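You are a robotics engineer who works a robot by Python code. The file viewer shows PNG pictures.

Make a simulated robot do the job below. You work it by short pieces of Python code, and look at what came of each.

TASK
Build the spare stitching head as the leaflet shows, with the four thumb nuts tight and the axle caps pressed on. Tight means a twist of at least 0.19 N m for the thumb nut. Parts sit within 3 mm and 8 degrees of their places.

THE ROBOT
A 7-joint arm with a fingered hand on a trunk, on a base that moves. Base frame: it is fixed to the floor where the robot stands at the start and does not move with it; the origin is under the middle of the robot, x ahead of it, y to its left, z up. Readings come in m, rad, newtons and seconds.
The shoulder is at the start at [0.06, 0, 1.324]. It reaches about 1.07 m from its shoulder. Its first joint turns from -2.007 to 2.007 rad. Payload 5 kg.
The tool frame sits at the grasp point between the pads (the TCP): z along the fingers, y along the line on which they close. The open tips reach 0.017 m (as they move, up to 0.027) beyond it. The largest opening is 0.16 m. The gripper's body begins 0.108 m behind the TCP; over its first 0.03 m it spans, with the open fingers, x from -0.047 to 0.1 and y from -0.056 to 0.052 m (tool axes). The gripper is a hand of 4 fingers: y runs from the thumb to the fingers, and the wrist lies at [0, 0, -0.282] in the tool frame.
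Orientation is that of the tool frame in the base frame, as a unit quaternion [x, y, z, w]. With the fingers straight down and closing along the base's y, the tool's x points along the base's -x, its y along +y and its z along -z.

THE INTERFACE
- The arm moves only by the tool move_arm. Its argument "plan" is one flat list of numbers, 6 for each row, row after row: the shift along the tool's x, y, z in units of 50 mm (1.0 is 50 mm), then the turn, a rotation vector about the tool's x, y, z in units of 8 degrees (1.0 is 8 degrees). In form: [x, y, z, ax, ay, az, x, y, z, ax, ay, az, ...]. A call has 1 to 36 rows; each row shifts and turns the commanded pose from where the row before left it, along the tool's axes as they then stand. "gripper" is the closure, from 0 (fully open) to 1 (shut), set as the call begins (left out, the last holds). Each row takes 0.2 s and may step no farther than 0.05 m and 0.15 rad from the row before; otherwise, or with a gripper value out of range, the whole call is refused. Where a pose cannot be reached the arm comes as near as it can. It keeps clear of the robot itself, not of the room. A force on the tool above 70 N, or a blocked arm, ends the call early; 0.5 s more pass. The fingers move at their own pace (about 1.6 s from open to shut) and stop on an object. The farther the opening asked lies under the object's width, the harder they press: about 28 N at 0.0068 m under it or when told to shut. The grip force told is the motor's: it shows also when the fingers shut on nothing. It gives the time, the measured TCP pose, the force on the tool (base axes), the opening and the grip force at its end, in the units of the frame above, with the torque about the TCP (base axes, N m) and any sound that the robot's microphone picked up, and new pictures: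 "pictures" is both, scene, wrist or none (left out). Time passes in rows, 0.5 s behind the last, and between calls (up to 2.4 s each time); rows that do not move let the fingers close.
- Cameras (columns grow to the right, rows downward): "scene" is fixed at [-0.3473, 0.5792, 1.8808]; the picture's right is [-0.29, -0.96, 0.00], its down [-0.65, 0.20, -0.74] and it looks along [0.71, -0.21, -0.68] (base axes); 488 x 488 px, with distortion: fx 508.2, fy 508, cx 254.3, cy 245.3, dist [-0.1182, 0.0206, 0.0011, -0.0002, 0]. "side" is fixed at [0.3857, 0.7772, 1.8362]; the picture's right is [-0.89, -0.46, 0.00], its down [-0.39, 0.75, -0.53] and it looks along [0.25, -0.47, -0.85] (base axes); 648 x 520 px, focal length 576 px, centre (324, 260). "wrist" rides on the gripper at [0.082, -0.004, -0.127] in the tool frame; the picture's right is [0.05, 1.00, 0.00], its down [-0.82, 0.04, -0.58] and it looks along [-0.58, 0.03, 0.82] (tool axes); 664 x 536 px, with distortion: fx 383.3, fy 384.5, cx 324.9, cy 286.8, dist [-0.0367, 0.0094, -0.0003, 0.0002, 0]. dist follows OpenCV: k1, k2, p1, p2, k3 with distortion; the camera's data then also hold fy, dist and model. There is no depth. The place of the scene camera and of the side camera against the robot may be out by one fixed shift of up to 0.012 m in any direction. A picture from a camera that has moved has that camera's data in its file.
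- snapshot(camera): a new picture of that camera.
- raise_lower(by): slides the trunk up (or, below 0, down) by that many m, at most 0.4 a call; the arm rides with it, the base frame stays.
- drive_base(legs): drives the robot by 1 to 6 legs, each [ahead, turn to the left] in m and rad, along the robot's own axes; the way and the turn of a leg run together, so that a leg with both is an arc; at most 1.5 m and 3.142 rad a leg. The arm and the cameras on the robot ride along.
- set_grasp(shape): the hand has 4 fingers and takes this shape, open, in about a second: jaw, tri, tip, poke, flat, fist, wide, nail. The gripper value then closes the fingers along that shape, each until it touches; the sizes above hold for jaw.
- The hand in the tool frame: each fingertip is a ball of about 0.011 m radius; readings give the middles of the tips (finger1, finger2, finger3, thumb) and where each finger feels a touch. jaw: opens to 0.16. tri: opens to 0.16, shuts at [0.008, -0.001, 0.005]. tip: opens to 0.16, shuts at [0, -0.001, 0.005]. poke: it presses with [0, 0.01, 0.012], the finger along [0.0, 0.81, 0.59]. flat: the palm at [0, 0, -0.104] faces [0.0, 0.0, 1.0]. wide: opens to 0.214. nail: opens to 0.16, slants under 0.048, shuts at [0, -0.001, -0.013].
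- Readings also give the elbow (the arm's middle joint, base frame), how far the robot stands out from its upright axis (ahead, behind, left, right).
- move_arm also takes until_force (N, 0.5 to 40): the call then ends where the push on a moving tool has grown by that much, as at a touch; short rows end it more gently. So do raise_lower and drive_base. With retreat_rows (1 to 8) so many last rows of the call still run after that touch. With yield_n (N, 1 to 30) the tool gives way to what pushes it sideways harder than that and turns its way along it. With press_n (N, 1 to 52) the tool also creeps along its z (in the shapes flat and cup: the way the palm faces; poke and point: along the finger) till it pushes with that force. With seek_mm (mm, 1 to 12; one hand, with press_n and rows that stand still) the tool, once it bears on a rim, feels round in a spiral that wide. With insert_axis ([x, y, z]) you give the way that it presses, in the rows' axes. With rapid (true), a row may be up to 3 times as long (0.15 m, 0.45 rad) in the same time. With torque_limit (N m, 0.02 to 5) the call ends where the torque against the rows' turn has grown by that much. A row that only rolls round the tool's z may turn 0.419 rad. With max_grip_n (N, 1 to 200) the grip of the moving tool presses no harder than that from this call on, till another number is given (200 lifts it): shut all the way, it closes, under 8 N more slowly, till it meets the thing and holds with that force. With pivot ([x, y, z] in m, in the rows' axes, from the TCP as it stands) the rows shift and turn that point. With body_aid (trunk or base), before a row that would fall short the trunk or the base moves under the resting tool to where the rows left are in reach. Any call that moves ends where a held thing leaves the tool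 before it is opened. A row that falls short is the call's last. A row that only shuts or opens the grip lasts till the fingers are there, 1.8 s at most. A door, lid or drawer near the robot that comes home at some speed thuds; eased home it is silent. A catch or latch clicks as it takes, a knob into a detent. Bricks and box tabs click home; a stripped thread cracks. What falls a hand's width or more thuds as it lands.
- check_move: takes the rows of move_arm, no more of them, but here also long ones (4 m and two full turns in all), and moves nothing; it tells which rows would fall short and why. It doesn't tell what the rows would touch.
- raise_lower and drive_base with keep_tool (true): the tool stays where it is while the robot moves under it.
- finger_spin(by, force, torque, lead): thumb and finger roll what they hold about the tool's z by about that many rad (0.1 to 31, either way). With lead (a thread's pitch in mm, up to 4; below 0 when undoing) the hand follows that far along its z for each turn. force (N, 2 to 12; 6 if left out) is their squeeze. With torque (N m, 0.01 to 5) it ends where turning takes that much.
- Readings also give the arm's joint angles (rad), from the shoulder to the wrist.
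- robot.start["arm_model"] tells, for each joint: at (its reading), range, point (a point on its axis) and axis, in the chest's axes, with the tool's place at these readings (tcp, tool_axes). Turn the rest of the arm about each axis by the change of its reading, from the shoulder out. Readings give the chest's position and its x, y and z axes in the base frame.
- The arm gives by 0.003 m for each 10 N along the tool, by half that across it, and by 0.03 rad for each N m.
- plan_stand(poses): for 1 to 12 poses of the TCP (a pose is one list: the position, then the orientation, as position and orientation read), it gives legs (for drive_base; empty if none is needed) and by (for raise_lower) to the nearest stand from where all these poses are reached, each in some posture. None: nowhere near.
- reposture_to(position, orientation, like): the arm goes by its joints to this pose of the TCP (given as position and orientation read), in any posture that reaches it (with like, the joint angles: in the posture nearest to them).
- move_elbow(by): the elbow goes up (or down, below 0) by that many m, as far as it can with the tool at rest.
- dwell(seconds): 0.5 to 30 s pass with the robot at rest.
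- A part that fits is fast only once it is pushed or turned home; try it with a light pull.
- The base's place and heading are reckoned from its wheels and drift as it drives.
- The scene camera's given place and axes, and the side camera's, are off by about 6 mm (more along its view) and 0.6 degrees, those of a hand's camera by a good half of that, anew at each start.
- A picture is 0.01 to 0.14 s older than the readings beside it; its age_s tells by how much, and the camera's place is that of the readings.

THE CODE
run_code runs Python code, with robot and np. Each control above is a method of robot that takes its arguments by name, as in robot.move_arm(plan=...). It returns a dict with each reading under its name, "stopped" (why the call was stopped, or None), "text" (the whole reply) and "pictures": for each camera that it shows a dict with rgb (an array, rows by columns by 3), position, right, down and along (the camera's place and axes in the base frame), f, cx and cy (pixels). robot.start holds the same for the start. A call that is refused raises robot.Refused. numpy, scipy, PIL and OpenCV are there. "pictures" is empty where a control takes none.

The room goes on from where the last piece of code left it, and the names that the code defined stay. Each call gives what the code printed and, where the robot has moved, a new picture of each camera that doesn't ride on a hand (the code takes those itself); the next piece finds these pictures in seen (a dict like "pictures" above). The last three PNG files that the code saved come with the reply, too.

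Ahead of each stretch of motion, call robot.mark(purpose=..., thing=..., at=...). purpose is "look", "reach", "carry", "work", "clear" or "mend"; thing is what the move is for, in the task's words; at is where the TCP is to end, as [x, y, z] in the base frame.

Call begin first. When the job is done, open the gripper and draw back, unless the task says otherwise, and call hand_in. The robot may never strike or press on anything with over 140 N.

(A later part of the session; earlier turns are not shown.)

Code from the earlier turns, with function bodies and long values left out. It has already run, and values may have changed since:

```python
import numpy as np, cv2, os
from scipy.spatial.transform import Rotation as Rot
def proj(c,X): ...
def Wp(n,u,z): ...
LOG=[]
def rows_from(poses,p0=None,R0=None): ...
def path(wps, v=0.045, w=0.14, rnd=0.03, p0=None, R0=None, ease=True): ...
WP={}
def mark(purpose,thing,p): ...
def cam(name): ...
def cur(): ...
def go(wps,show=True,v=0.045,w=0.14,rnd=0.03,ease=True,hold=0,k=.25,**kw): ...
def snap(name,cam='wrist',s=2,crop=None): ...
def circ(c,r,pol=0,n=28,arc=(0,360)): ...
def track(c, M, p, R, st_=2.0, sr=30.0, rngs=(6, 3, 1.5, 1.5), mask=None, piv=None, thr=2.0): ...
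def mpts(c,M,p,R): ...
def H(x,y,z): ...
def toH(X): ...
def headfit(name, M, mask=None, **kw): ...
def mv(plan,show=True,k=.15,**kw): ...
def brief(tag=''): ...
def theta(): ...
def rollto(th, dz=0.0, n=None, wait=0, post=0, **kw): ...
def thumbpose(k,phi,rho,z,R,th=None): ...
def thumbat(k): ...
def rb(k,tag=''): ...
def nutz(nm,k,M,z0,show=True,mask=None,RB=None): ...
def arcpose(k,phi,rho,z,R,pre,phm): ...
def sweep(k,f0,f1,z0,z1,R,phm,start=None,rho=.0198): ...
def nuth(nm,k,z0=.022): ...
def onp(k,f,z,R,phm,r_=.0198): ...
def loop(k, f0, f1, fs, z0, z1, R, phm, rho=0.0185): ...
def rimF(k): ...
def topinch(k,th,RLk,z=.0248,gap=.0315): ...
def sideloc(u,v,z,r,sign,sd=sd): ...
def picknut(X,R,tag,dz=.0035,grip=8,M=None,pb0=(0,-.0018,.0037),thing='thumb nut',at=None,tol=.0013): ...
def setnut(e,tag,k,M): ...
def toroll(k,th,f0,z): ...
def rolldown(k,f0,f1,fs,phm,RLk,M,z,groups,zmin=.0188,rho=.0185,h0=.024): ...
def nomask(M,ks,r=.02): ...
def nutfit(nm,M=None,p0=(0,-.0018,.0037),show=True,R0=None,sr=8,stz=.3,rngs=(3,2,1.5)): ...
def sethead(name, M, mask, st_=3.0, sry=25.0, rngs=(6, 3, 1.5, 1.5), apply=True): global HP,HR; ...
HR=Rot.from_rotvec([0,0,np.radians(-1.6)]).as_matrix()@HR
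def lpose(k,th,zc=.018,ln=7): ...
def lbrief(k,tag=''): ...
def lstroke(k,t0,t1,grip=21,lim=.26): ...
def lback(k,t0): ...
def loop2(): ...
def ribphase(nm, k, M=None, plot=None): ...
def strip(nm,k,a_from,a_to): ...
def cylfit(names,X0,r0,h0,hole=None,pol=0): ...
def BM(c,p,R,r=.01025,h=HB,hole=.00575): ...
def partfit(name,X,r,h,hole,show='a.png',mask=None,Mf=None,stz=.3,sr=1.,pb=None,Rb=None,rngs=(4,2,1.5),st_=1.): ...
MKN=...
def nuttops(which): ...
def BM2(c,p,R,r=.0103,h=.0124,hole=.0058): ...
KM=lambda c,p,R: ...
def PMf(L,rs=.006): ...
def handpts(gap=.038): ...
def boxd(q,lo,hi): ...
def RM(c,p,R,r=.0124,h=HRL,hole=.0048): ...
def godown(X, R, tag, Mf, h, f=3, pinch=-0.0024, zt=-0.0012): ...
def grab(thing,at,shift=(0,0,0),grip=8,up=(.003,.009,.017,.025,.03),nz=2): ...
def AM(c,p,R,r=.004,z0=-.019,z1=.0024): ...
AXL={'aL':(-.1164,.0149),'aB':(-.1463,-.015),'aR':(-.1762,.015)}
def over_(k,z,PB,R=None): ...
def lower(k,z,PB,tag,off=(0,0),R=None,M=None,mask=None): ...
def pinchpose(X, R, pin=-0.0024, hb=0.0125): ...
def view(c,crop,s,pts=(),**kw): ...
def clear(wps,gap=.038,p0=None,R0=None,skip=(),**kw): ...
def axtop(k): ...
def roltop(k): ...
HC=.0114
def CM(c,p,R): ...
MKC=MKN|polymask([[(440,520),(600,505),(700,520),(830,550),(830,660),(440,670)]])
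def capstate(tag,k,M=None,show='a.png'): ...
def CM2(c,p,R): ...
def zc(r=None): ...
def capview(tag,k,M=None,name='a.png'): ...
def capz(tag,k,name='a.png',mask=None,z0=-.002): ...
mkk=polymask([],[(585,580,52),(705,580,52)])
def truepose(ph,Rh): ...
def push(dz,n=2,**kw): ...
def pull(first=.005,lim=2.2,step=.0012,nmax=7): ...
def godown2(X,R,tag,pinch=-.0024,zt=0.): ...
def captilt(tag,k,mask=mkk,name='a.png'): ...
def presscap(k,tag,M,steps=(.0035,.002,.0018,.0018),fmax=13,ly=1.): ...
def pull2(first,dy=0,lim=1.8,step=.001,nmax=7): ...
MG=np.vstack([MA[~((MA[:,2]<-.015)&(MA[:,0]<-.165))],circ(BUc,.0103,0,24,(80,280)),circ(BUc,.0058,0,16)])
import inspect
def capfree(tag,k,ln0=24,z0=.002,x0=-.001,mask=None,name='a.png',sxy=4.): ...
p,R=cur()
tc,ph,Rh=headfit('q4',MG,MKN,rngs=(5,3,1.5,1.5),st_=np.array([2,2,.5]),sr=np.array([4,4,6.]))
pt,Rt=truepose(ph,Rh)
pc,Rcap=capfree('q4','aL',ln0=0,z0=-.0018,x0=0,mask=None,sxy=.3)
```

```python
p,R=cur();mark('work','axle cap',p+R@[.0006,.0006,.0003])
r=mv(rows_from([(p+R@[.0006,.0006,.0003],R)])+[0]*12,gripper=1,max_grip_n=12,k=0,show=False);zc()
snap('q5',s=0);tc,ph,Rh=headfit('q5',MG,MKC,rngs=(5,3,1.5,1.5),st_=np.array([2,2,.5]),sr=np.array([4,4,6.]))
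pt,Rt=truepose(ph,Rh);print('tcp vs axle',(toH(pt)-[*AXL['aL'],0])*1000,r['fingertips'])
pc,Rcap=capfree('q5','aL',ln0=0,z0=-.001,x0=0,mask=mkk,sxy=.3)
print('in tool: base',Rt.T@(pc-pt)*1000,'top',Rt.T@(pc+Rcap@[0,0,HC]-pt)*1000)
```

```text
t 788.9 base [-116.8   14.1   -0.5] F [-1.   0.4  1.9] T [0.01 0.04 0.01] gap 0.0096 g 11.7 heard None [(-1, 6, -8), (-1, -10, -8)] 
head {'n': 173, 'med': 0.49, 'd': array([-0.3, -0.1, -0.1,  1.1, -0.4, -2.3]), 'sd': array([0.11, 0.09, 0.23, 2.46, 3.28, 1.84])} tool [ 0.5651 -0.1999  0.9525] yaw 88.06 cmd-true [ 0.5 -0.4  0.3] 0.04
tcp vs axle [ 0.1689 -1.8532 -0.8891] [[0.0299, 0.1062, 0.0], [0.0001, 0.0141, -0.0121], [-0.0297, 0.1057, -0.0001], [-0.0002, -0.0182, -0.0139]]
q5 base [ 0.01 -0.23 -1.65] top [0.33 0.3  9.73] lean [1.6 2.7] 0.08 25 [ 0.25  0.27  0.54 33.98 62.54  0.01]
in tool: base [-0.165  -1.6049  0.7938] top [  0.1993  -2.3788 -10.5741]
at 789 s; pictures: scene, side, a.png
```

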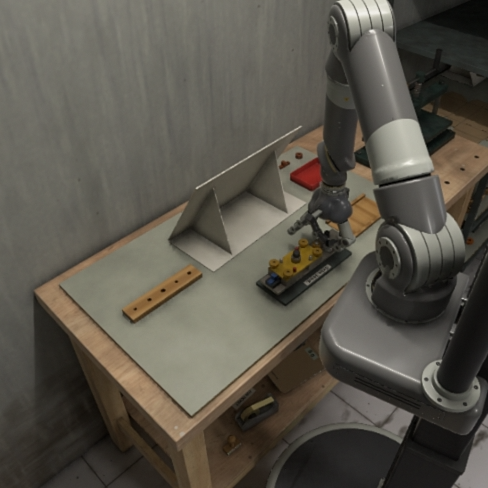

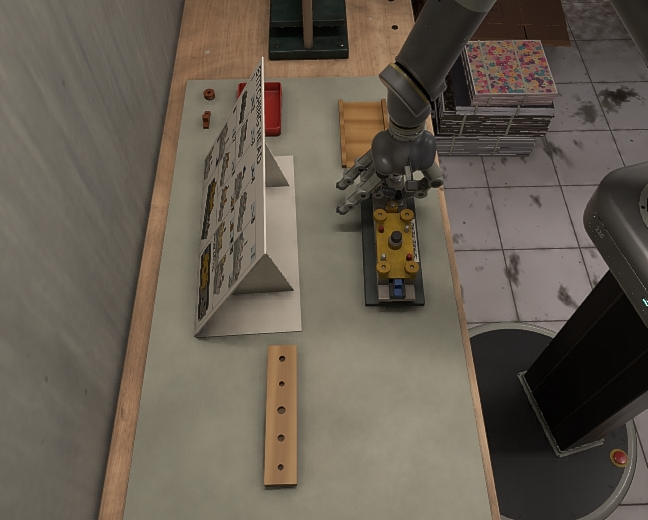

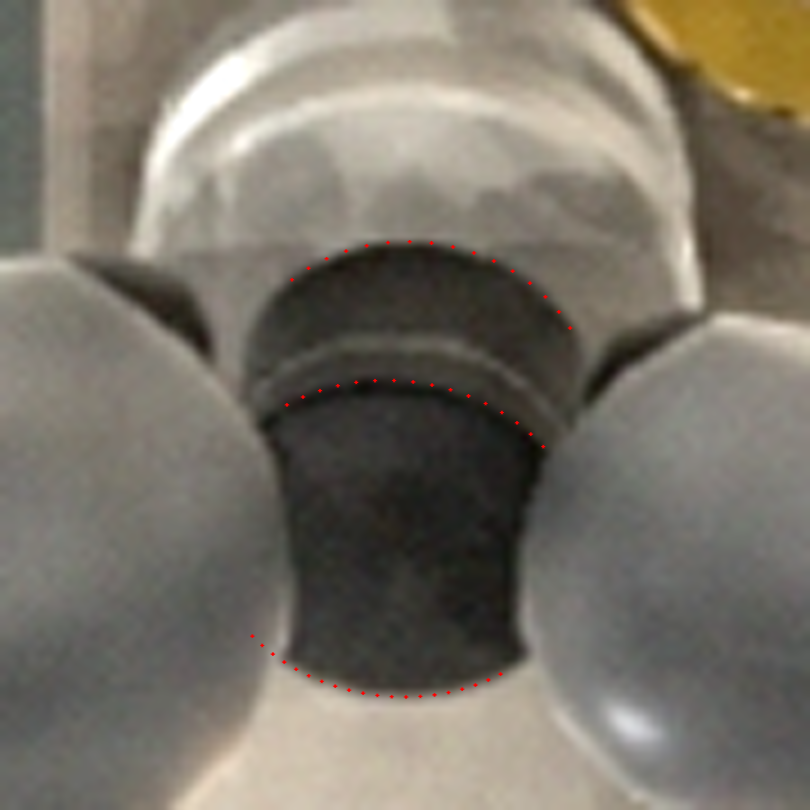

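```python
sn,tot=presscap('aL','q6',MG,ly=2.4)
print(sn,tot)
```

```text
t 789.6 base [-116.1   14.1   -0.4] F [-2.2  0.1  6.4] T [-0.03  0.04  0.02] gap 0.0101 g 11.7 heard None [(-1, 6, -10), (-2, -10, -8)] 
head {'n': 174, 'med': 0.47, 'd': array([-0. , -0.1, -0.1,  1.9, -0.8, -0.3]), 'sd': array([0.12, 0.1 , 0.23, 2.53, 3.25, 1.87])} tool [ 0.5652 -0.1995  0.9515] yaw 88.08 cmd-true [ 1.1 -0.8 -2.2] 0.01
q60 base [-116.31   14.72   -2.1 ] lean x,y [ 2.  -0.2] 0.08 26
t 790.2 base [-116.5   15.3   -2.5] F [-3.  -1.2  9.2] T [-0.01  0.05  0.05] gap 0.0105 g 12.4 heard snap [(-1, 7, -11), (-1, -10, -10)] 
head {'n': 175, 'med': 0.52, 'd': array([ 0.1, -0.8, -0.3,  0. , -0.1, -0.8]), 'sd': array([0.12, 0.11, 0.25, 2.58, 3.24, 1.73])} tool [ 0.565  -0.1993  0.9505] yaw 88.10 cmd-true [ 1.4 -1.  -3.2] -0.00
q61 base [-116.25   14.94   -2.88] lean x,y [1.5 0.2] 0.05 27
t 790.8 base [-116.6   15.2   -3. ] F [-4.2  0.4 11.5] T [-0.    0.04  0.01] gap 0.0108 g 12.1 heard None [(-1, 6, -10), (-1, -10, -11)] 
head {'n': 175, 'med': 0.49, 'd': array([ 0.1, -0.8, -0.3,  0.8, -0.5, -0.6]), 'sd': array([0.11, 0.1 , 0.23, 2.48, 3.23, 1.64])} tool [ 0.5651 -0.1994  0.95  ] yaw 88.12 cmd-true [ 1.4 -0.9 -4.5] -0.03
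q62 base [-116.31   14.93   -3.03] lean x,y [ 1.6 -0.1] 0.08 27
True 0.0073
at 791 s; pictures: scene, side, a.png
```

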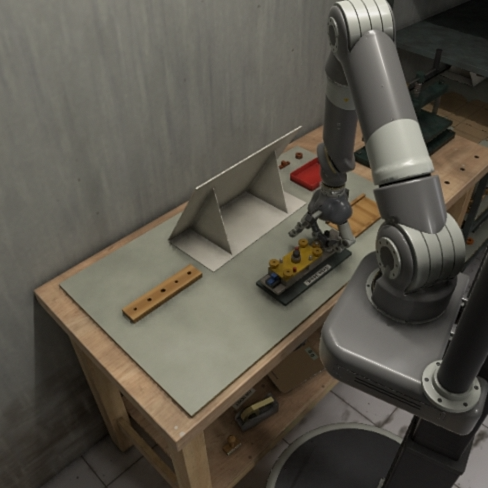

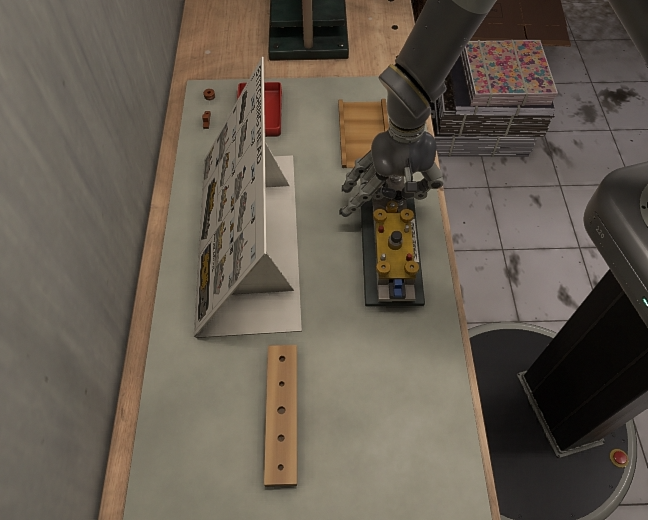

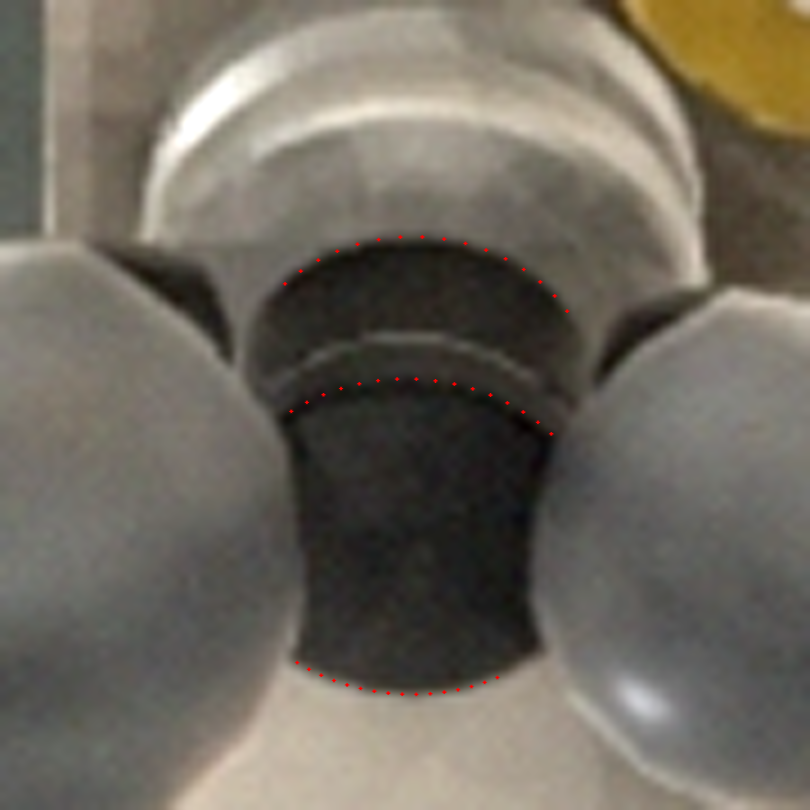

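```python
p,R=cur();mark('work','axle cap',p+[0,0,.008])
r=pull2(.0062,dy=-.001)
snap('q7',s=0);tc,ph,Rh=headfit('q7',MG,MKC,rngs=(5,3,1.5,1.5),st_=np.array([2,2,.5]),sr=np.array([4,4,6.]))
captilt('q7','aL')
```

```text
t 791.9 base [-116.    14.1   -1.5] F [-0.8 -0.5  1.4] T [ 0.02 -0.    0.  ] gap 0.009 g 4.6 heard None [(-1, 6, -9), (-1, -10, -8)] 
t 792.6 base [-116.5   15.5    1. ] F [-0.5  0.3  0.6] T [0.01 0.   0.01] gap 0.0086 g 5.2 heard None [(-1, 6, -7), (-1, -10, -7)] 
t 793.3 base [-116.6   15.7    1.4] F [-0.8  0.1  0.4] T [ 0.02  0.05 -0.01] gap 0.0079 g 4.5 heard None [(-1, 7, -7), (-1, -9, -7)] 
t 794.0 base [-116.2   14.5    1.4] F [-0.8 -0.5  1.4] T [0.   0.   0.01] gap 0.0075 g 4.6 heard None [(-1, 6, -6), (-1, -10, -4)] 
t 794.7 base [-116.2   14.7    1.7] F [-0.6 -0.4 -1.8] T [-0.02 -0.03  0.02] gap 0.0074 g 5.3 heard None [(-2, 6, -4), (-1, -10, -4)] 
head {'n': 177, 'med': 0.36, 'd': array([-0.4, -0.6, -0.1,  0.5,  0.2,  2.3]), 'sd': array([0.12, 0.09, 0.24, 2.27, 3.24, 1.73])} tool [ 0.5655 -0.1993  0.9552] yaw 88.32 cmd-true [ 0.2 -1.   0.5] -0.23
q7 base [-116.38   15.01   -3.08] lean x,y [ 0.5 -2.4] 0.08 28
at 795 s; pictures: scene, side, a.png
```

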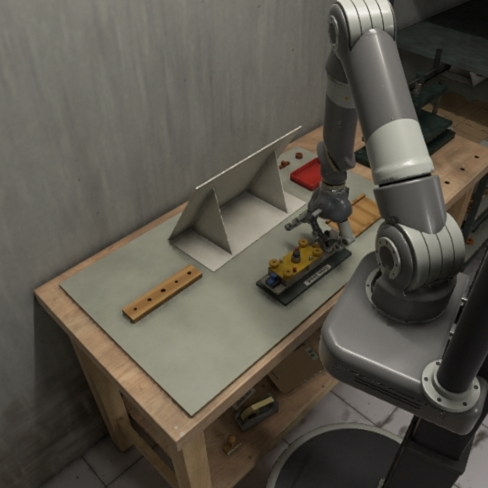

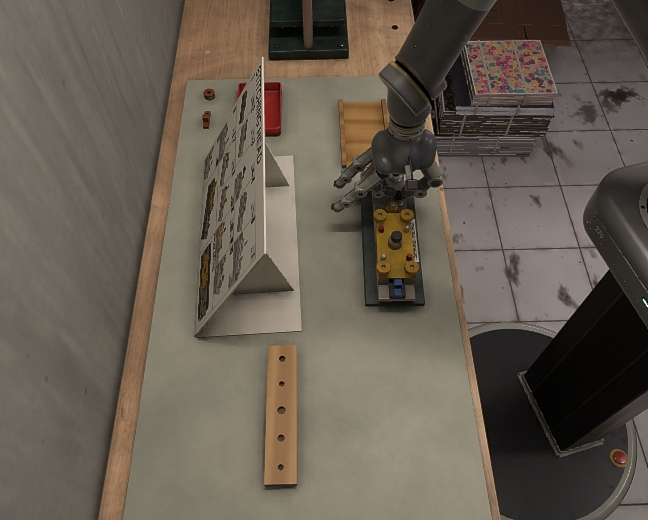

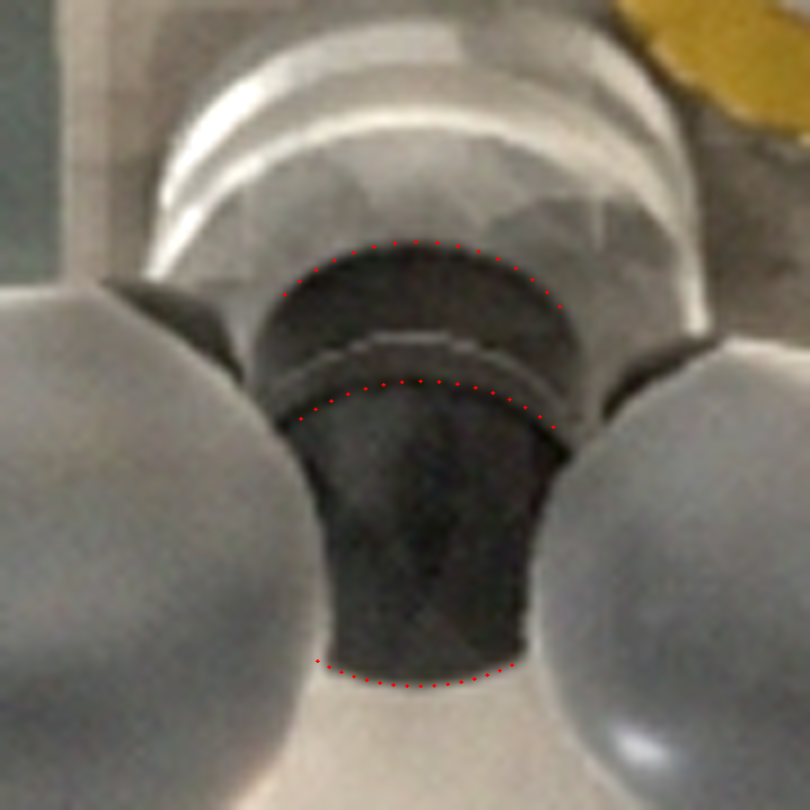

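```python
import re
idx=[i for i,l in enumerate(LOG) if 'heard' in l and i>len(LOG)-160]
def short(l):
    g=lambda k:(re.search(k+r': (\[[^\]]*\]|\S+)',l) or [0,'-'])[1]
    h=re.search(r'heard: (\S+)',l)
    return ' '.join([g('clock'),g('position'),'F',g('ft_force'),'mF',g('mean force'),'gap',g('finger_gap'),'g',g('gripper_force'),h[1] if h else ''])
for i in idx:
    print('---',i)
    for j in range(i-2,min(i+9,len(LOG))): print(j,short(LOG[j]))
```

```text
--- 306
304 694.5 [0.6182, 0.0495, 0.9592] F [-0.1, -0.2, 0.2] mF - gap 0.0108 g 8.4 
305 696.7 [0.6196, 0.0498, 0.9495] F [0.6, 0.2, 3.0] mF - gap 0.0087 g 7.8 
306 698.5 [0.6211, 0.0495, 0.9462] F [0.4, -0.1, 14.0] mF - gap 0.0092 g 19.7 snap
307 700.1 [0.6197, 0.0497, 0.9513] F [0.8, -1.0, 0.0] mF - gap 0.0064 g 20.0 pop
308 701.5 [0.6199, 0.0511, 0.9608] F [-0.1, -0.5, 0.0] mF - gap 0.0068 g 9.2 
309 702.8 [0.6173, 0.0523, 0.958] F [-0.1, -0.3, 0.2] mF - gap 0.0069 g 9.6 
310 704.3 [0.6198, 0.0518, 0.9545] F [-0.1, 0.6, 1.7] mF - gap 0.0068 g 8.9 
311 706.2 [0.6206, 0.0507, 0.9545] F [1.1, -0.4, 0.9] mF - gap 0.0056 g 14.0 
312 707.9 [0.6203, 0.0509, 0.9542] F [0.9, -0.1, 1.0] mF [0.39, -0.09, 0.19] gap 0.0106 g 0.2 
313 709.0 [0.6203, 0.0509, 0.9541] F [0.3, 0.2, 0.4] mF [-0.06, -0.44, 0.21] gap 0.0231 g 0.1 
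314 710.3 [0.6203, 0.049, 0.9525] F [-0.2, -0.9, -0.3] mF - gap 0.0232 g 0.1 
--- 307
305 696.7 [0.6196, 0.0498, 0.9495] F [0.6, 0.2, 3.0] mF - gap 0.0087 g 7.8 
306 698.5 [0.6211, 0.0495, 0.9462] F [0.4, -0.1, 14.0] mF - gap 0.0092 g 19.7 snap
307 700.1 [0.6197, 0.0497, 0.9513] F [0.8, -1.0, 0.0] mF - gap 0.0064 g 20.0 pop
308 701.5 [0.6199, 0.0511, 0.9608] F [-0.1, -0.5, 0.0] mF - gap 0.0068 g 9.2 
309 702.8 [0.6173, 0.0523, 0.958] F [-0.1, -0.3, 0.2] mF - gap 0.0069 g 9.6 
310 704.3 [0.6198, 0.0518, 0.9545] F [-0.1, 0.6, 1.7] mF - gap 0.0068 g 8.9 
311 706.2 [0.6206, 0.0507, 0.9545] F [1.1, -0.4, 0.9] mF - gap 0.0056 g 14.0 
312 707.9 [0.6203, 0.0509, 0.9542] F [0.9, -0.1, 1.0] mF [0.39, -0.09, 0.19] gap 0.0106 g 0.2 
313 709.0 [0.6203, 0.0509, 0.9541] F [0.3, 0.2, 0.4] mF [-0.06, -0.44, 0.21] gap 0.0231 g 0.1 
314 710.3 [0.6203, 0.049, 0.9525] F [-0.2, -0.9, -0.3] mF - gap 0.0232 g 0.1 
315 710.8 [0.6188, 0.051, 0.9526] F [-0.4, -0.3, 0.1] mF - gap 0.0232 g 0.0 
--- 318
316 712.7 [0.6187, 0.0507, 0.9529] F [-1.1, -0.6, 1.2] mF [-0.39, 0.09, 0.42] gap 0.009 g 12.1 
317 713.5 [0.6177, 0.0506, 0.9526] F [-1.6, 0.2, 5.4] mF - gap 0.0093 g 12.2 
318 714.3 [0.6175, 0.0493, 0.9512] F [-2.0, 1.1, 7.6] mF - gap 0.0097 g 11.9 snap
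319 714.9 [0.6178, 0.0524, 0.9508] F [-3.6, -1.0, 13.4] mF - gap 0.0108 g 11.5 
320 715.5 [0.6182, 0.0505, 0.9505] F [-3.1, 0.4, 15.1] mF - gap 0.0111 g 12.4 
321 716.3 [0.618, 0.0507, 0.9511] F [-1.5, -1.5, 5.5] mF - gap 0.0099 g 12.5 
322 716.9 [0.6178, 0.0506, 0.9513] F [-1.1, 0.4, 2.8] mF [-0.96, 0.16, 3.44] gap 0.0098 g 11.9 
323 717.6 [0.6181, 0.0514, 0.9522] F [-0.2, -0.2, 2.0] mF [-0.54, 0.21, 1.78] gap 0.0091 g 12.3 
324 718.3 [0.618, 0.0502, 0.9543] F [-0.1, 0.8, -0.1] mF [-0.03, -0.67, -0.05] gap 0.0075 g 12.1 
325 719.0 [0.6181, 0.0503, 0.9548] F [0.1, 0.5, -0.3] mF [-0.13, 0.43, 0.71] gap 0.0077 g 12.4 
326 719.7 [0.618, 0.0511, 0.9554] F [0.8, 0.0, -1.6] mF [-0.02, 0.36, -1.49] gap 0.0069 g 12.4 
--- 355
353 754.2 [0.6315, 0.0903, 0.9517] F [-2.4, -0.5, 6.4] mF - gap 0.01 g 12.3 
354 754.8 [0.6324, 0.0911, 0.9516] F [-3.4, -2.0, 9.1] mF - gap 0.0109 g 12.4 
355 755.4 [0.6321, 0.09, 0.9499] F [-4.2, -1.7, 11.6] mF - gap 0.0115 g 11.5 snap
356 756.3 [0.6317, 0.0912, 0.9521] F [-1.1, -0.8, -0.5] mF - gap 0.0096 g 9.0 
357 757.3 [0.6308, 0.091, 0.9546] F [-1.4, -1.2, 1.7] mF [-0.87, -1.17, 0.21] gap 0.0083 g 5.1 
358 758.0 [0.6307, 0.091, 0.9547] F [-0.6, -0.9, 1.0] mF [-0.31, -0.97, 0.25] gap 0.0083 g 5.0 
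359 759.1 [0.6306, 0.0899, 0.9551] F [-0.5, 0.4, 0.8] mF [-0.65, -0.19, 0.03] gap 0.0075 g 9.1 
360 759.8 [0.6328, 0.0907, 0.9545] F [-1.0, -2.4, -1.8] mF [-0.95, -1.46, -1.3] gap 0.0057 g 11.9 
361 760.5 [0.6328, 0.0906, 0.9545] F [0.0, -1.4, -3.4] mF [-0.79, -0.96, -2.89] gap 0.0057 g 12.2 
362 761.4 [0.6326, 0.0911, 0.9548] F [0.5, 0.1, -0.4] mF - gap 0.017 g 0.1 
363 762.6 [0.632, 0.0915, 0.9822] F [-0.7, 0.3, 0.4] mF - gap 0.027 g 0.0 
--- 380
378 788.9 [0.5913, 0.1038, 0.9527] F [-1.0, -0.4, 1.5] mF [-1.08, -0.16, 1.86] gap 0.0096 g 11.7 
379 789.6 [0.591, 0.1045, 0.9528] F [-2.0, -1.0, 6.4] mF - gap 0.0101 g 11.7 
380 790.2 [0.5901, 0.1036, 0.9507] F [-2.0, -2.5, 9.2] mF - gap 0.0105 g 12.4 snap
381 790.8 [0.5902, 0.1035, 0.9502] F [-3.9, -1.7, 11.5] mF - gap 0.0108 g 12.1 
382 791.9 [0.5909, 0.1045, 0.9517] F [-0.5, -0.8, 1.4] mF - gap 0.009 g 4.6 
383 792.6 [0.5899, 0.1034, 0.9542] F [-1.1, -0.3, 0.5] mF [-0.6, -0.04, 0.64] gap 0.0086 g 5.2 
384 793.3 [0.5898, 0.1033, 0.9546] F [-1.1, 0.7, 0.6] mF [-0.74, -0.27, 0.36] gap 0.0079 g 4.5 
385 794.0 [0.5906, 0.1042, 0.9546] F [-0.7, -1.4, 0.3] mF [-0.45, -0.87, 1.44] gap 0.0075 g 4.6 
386 794.7 [0.5905, 0.1041, 0.9549] F [-0.6, -0.9, -2.3] mF [-0.31, -0.68, -1.84] gap 0.0074 g 5.3
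at 795 s; pictures: none, as the robot has not moved
```

```python
p,R=cur();mark('clear','axle cap',p+[0,0,.03])
r=mv(rows_from([(p-[0,0,.001],R)])+[0]*6,gripper=1-.028/.16,k=0,show=False);zc()
p,R=cur();r=mv(rows_from([(p+[0,0,z],R) for z in(.003,.009,.018,.027,.033)]),k=.1,show=False);zc()
snap('q8',s=0);tc,ph,Rh=headfit('q8',MG,MKN,rngs=(5,3,1.5,1.5),st_=np.array([2,2,.5]),sr=np.array([4,4,6.]))
for k,nm in(('aL','a.png'),('aB',None),('aR',None)):
    capz('q8',k,name='t.png',z0=-.003)
view(WP['q8'],(0,0,664,536),1.5,[],gain=1.5,gamma=.8,name='b.png')
cw=cam('q8');m=proj(cw,H(-.146,0,0));view(WP['q8'],(m[0]-90,m[1]-90,m[0]+90,m[1]+70),5,[],gain=2,gamma=.8,name='c.png');
```

```text
t 795.6 base [-116.3   14.5    1.6] F [-0.4  0.3  0.2] T [-0.03  0.01  0.  ] gap 0.0177 g 0.0 heard None [] 
t 797.1 base [-117.3   14.3   34.8] F [-0.6  1.  -0.4] T [-0.03 -0.02  0.02] gap 0.0282 g 0.1 heard None [] 
head {'n': 197, 'med': 0.46, 'd': array([-0.4, -0.2, -0.1,  0.3, -0.4, -0.3]), 'sd': array([0.11, 0.15, 0.33, 2.61, 3.66, 2.02])} tool [ 0.5653 -0.2006  0.9882] yaw 88.33 cmd-true [ 0.4  0.3 -0.5] -0.24
q8 aL cap base [-116.47   15.01   -2.77] 0.3 64
q8 aB cap base [-146.32  -14.86   -2.91] 0.17 30
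q8 aR cap base [-176.23   14.94   -3.03] 0.19 64
at 797 s; pictures: scene, side, t.png, b.png, c.png
```

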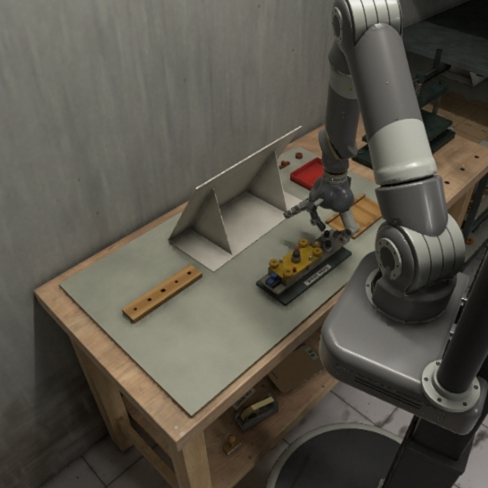

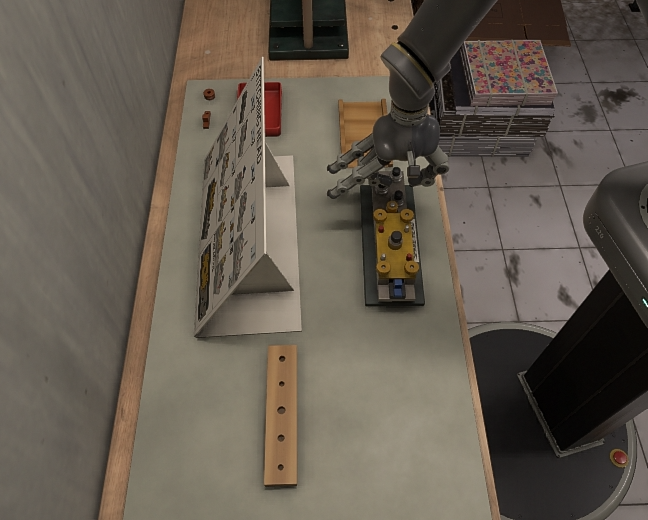

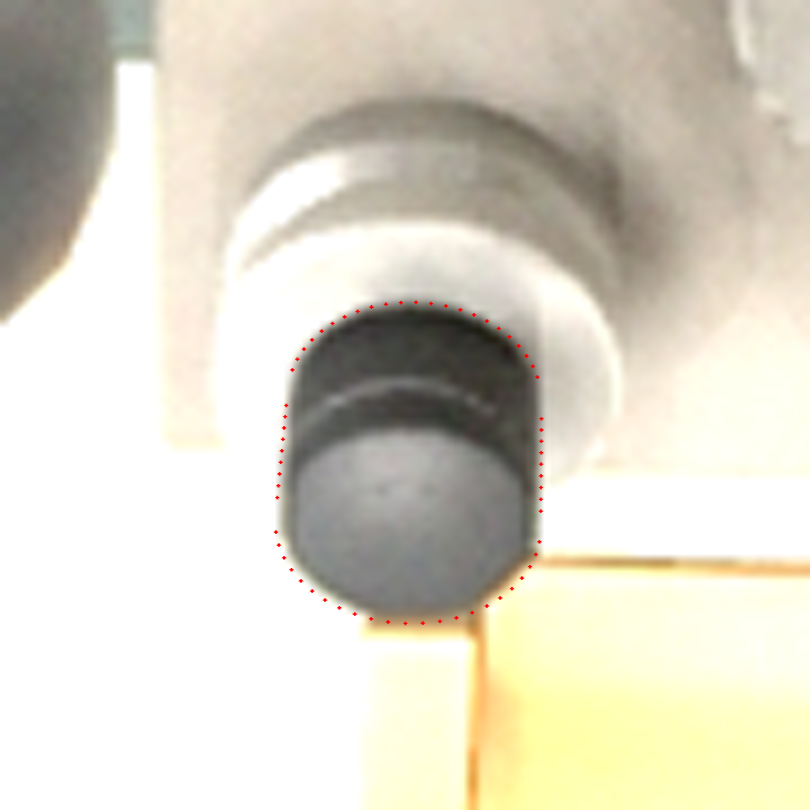

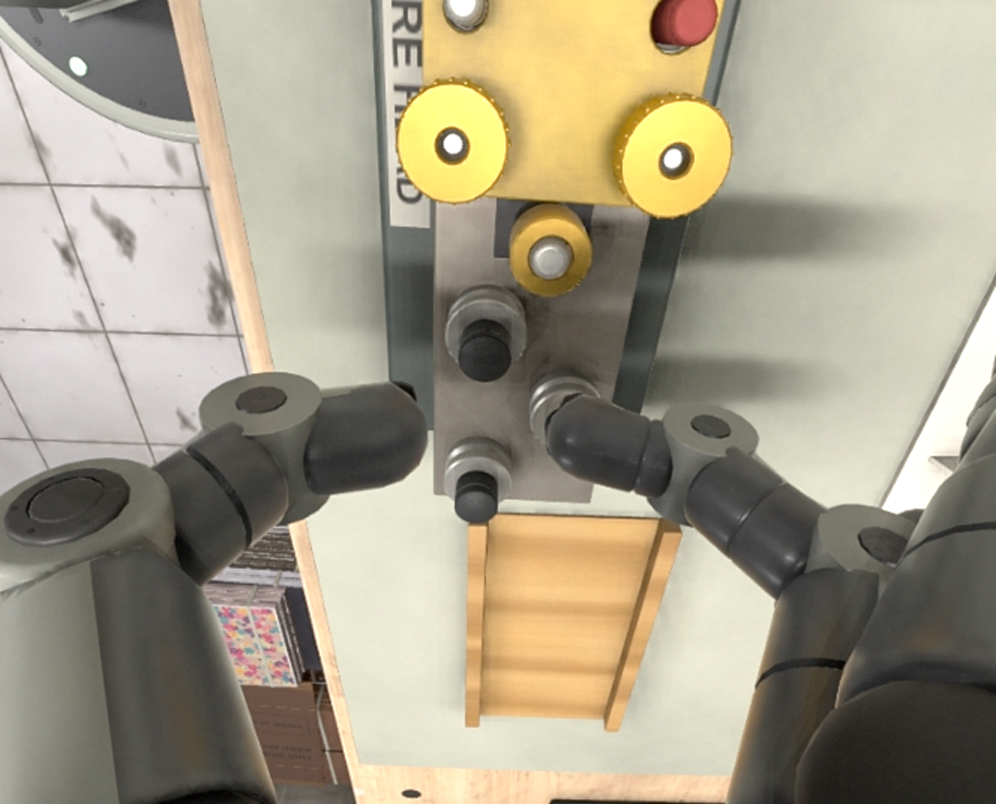

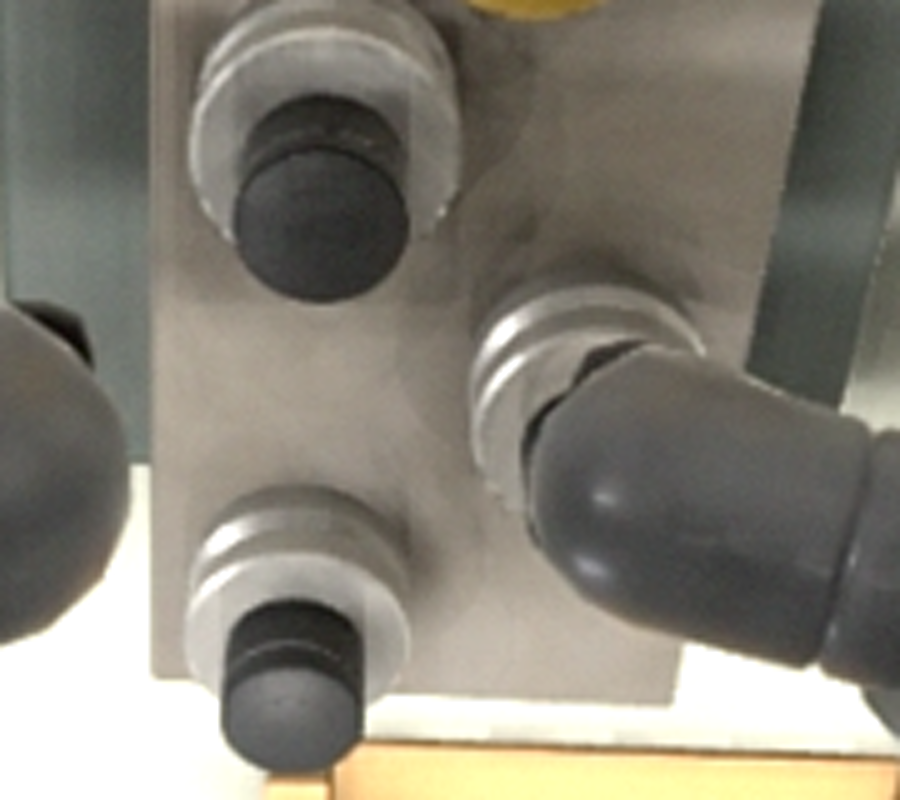

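```python
p,R=cur();tp=Wp(.555,-.07,1.13)
wps=[(p+[0,0,.06],R),(tp,R)]
ck=robot.check_move(plan=path(wps,v=.04,w=.14,rnd=.04,ease=True));print(ck['text'][:300])
mark('clear','stitching head',tp)
r=go(wps,v=.04,rnd=.04,gripper=0,max_grip_n=200)
snap('fin',s=0);view(WP['fin'],(0,0,664,536),1.6,[],gain=1.3,gamma=.85,name='a.png')
s_=robot.snapshot(camera='side')['pictures']['side'];view(s_,(320,140,480,320),5,[],gain=1.4,gamma=.85,name='b.png')
s2=robot.snapshot(camera='scene')['pictures']['scene'];view(s2,(230,200,380,320),6,[],gain=1.6,gamma=.85,name='c.png');
```

```text
every row is in reach
fingertips at the last pose, as now bent (base frame): [[0.614, 0.297, 1.143], [0.54, 0.224, 1.141], [0.641, 0.243, 1.142], [0.494, 0.2, 1.145]]
t 799.0 nuz [ 0.5533 -0.0701  1.1308] yaw 88.08 cmd-meas [ 1.7  0.1 -0.8] 0.01 zax [-0.0216  0.0017] F [0.4 0.6 0.8] T [-0.01  0.    0.  ] gap 0.1587 grip 0.1 stopped: None
   tips [0.0004, 0.0907, 0.0055] [-0.0004, -0.0916, 0.0047] q [0.264, 0.145, -0.349, 2.354, -0.134, 0.782, -0.592]
at 799 s; pictures: scene, side, a.png, b.png, c.png
```

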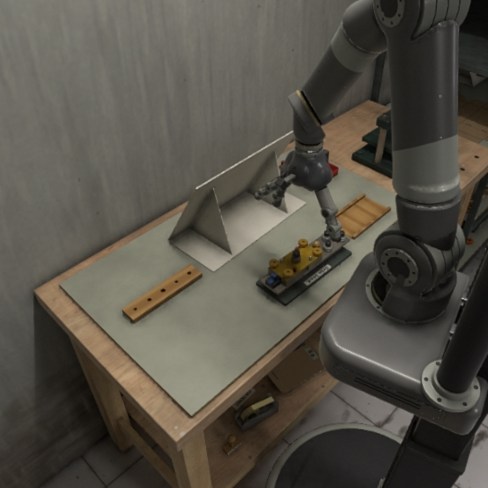

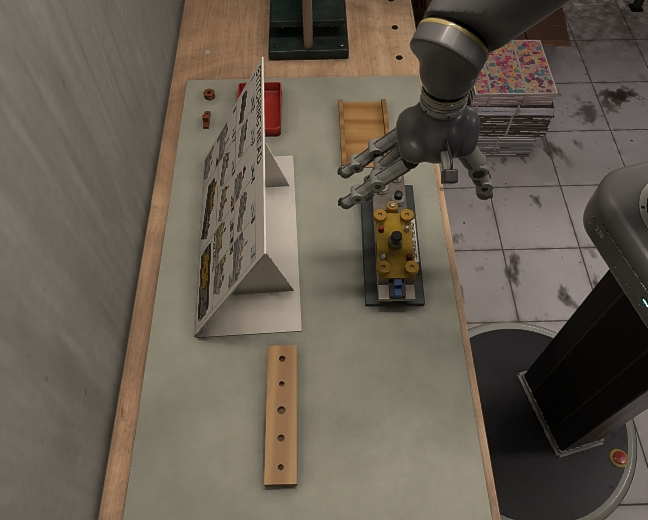

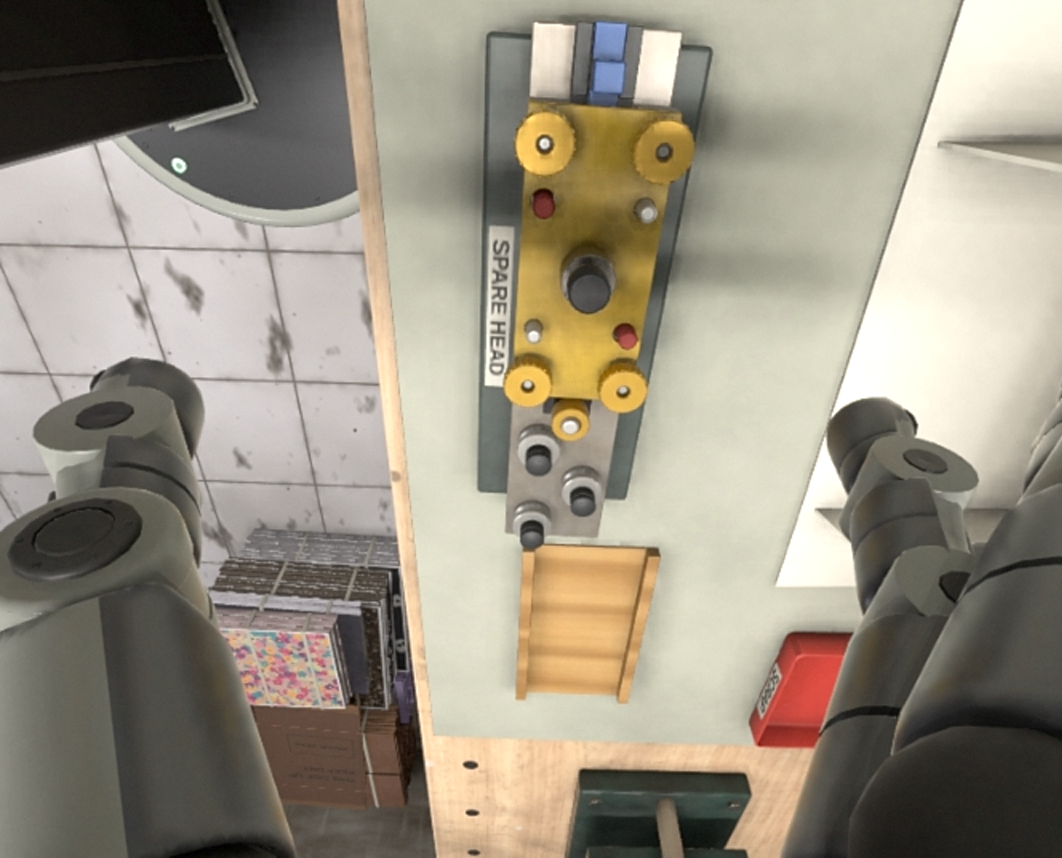

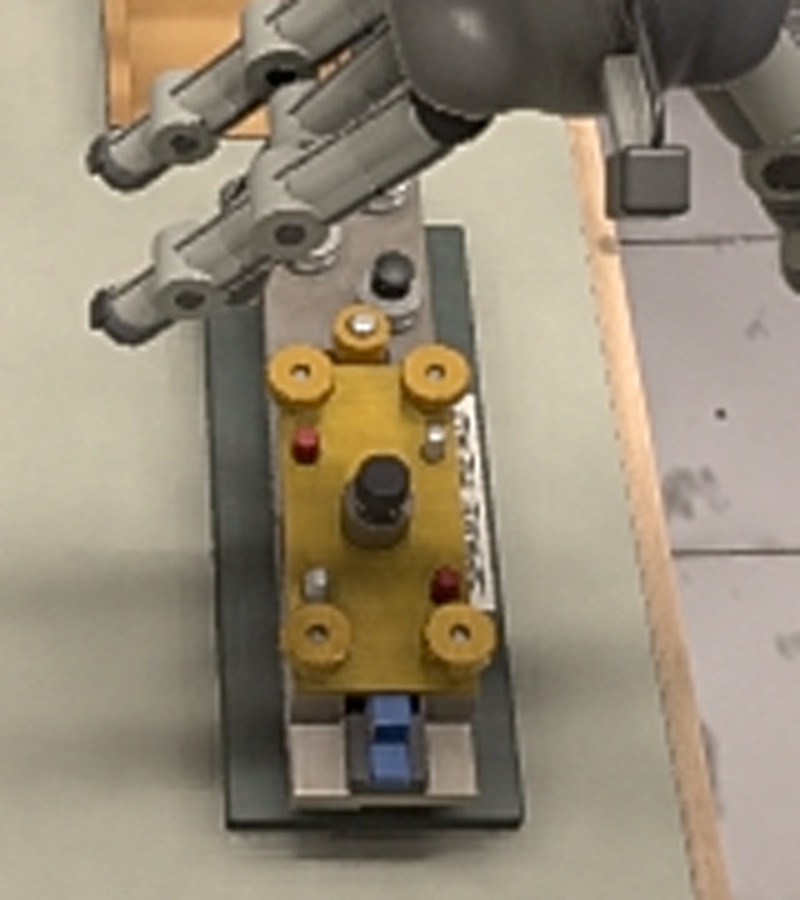

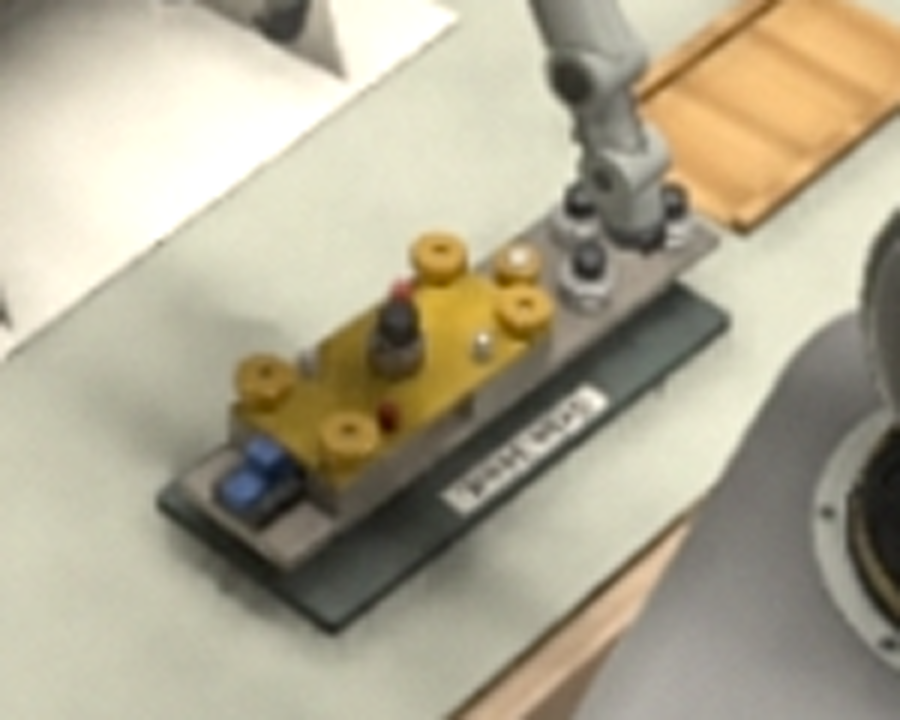

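Request:
hand_in()

```text
Handed in.
```

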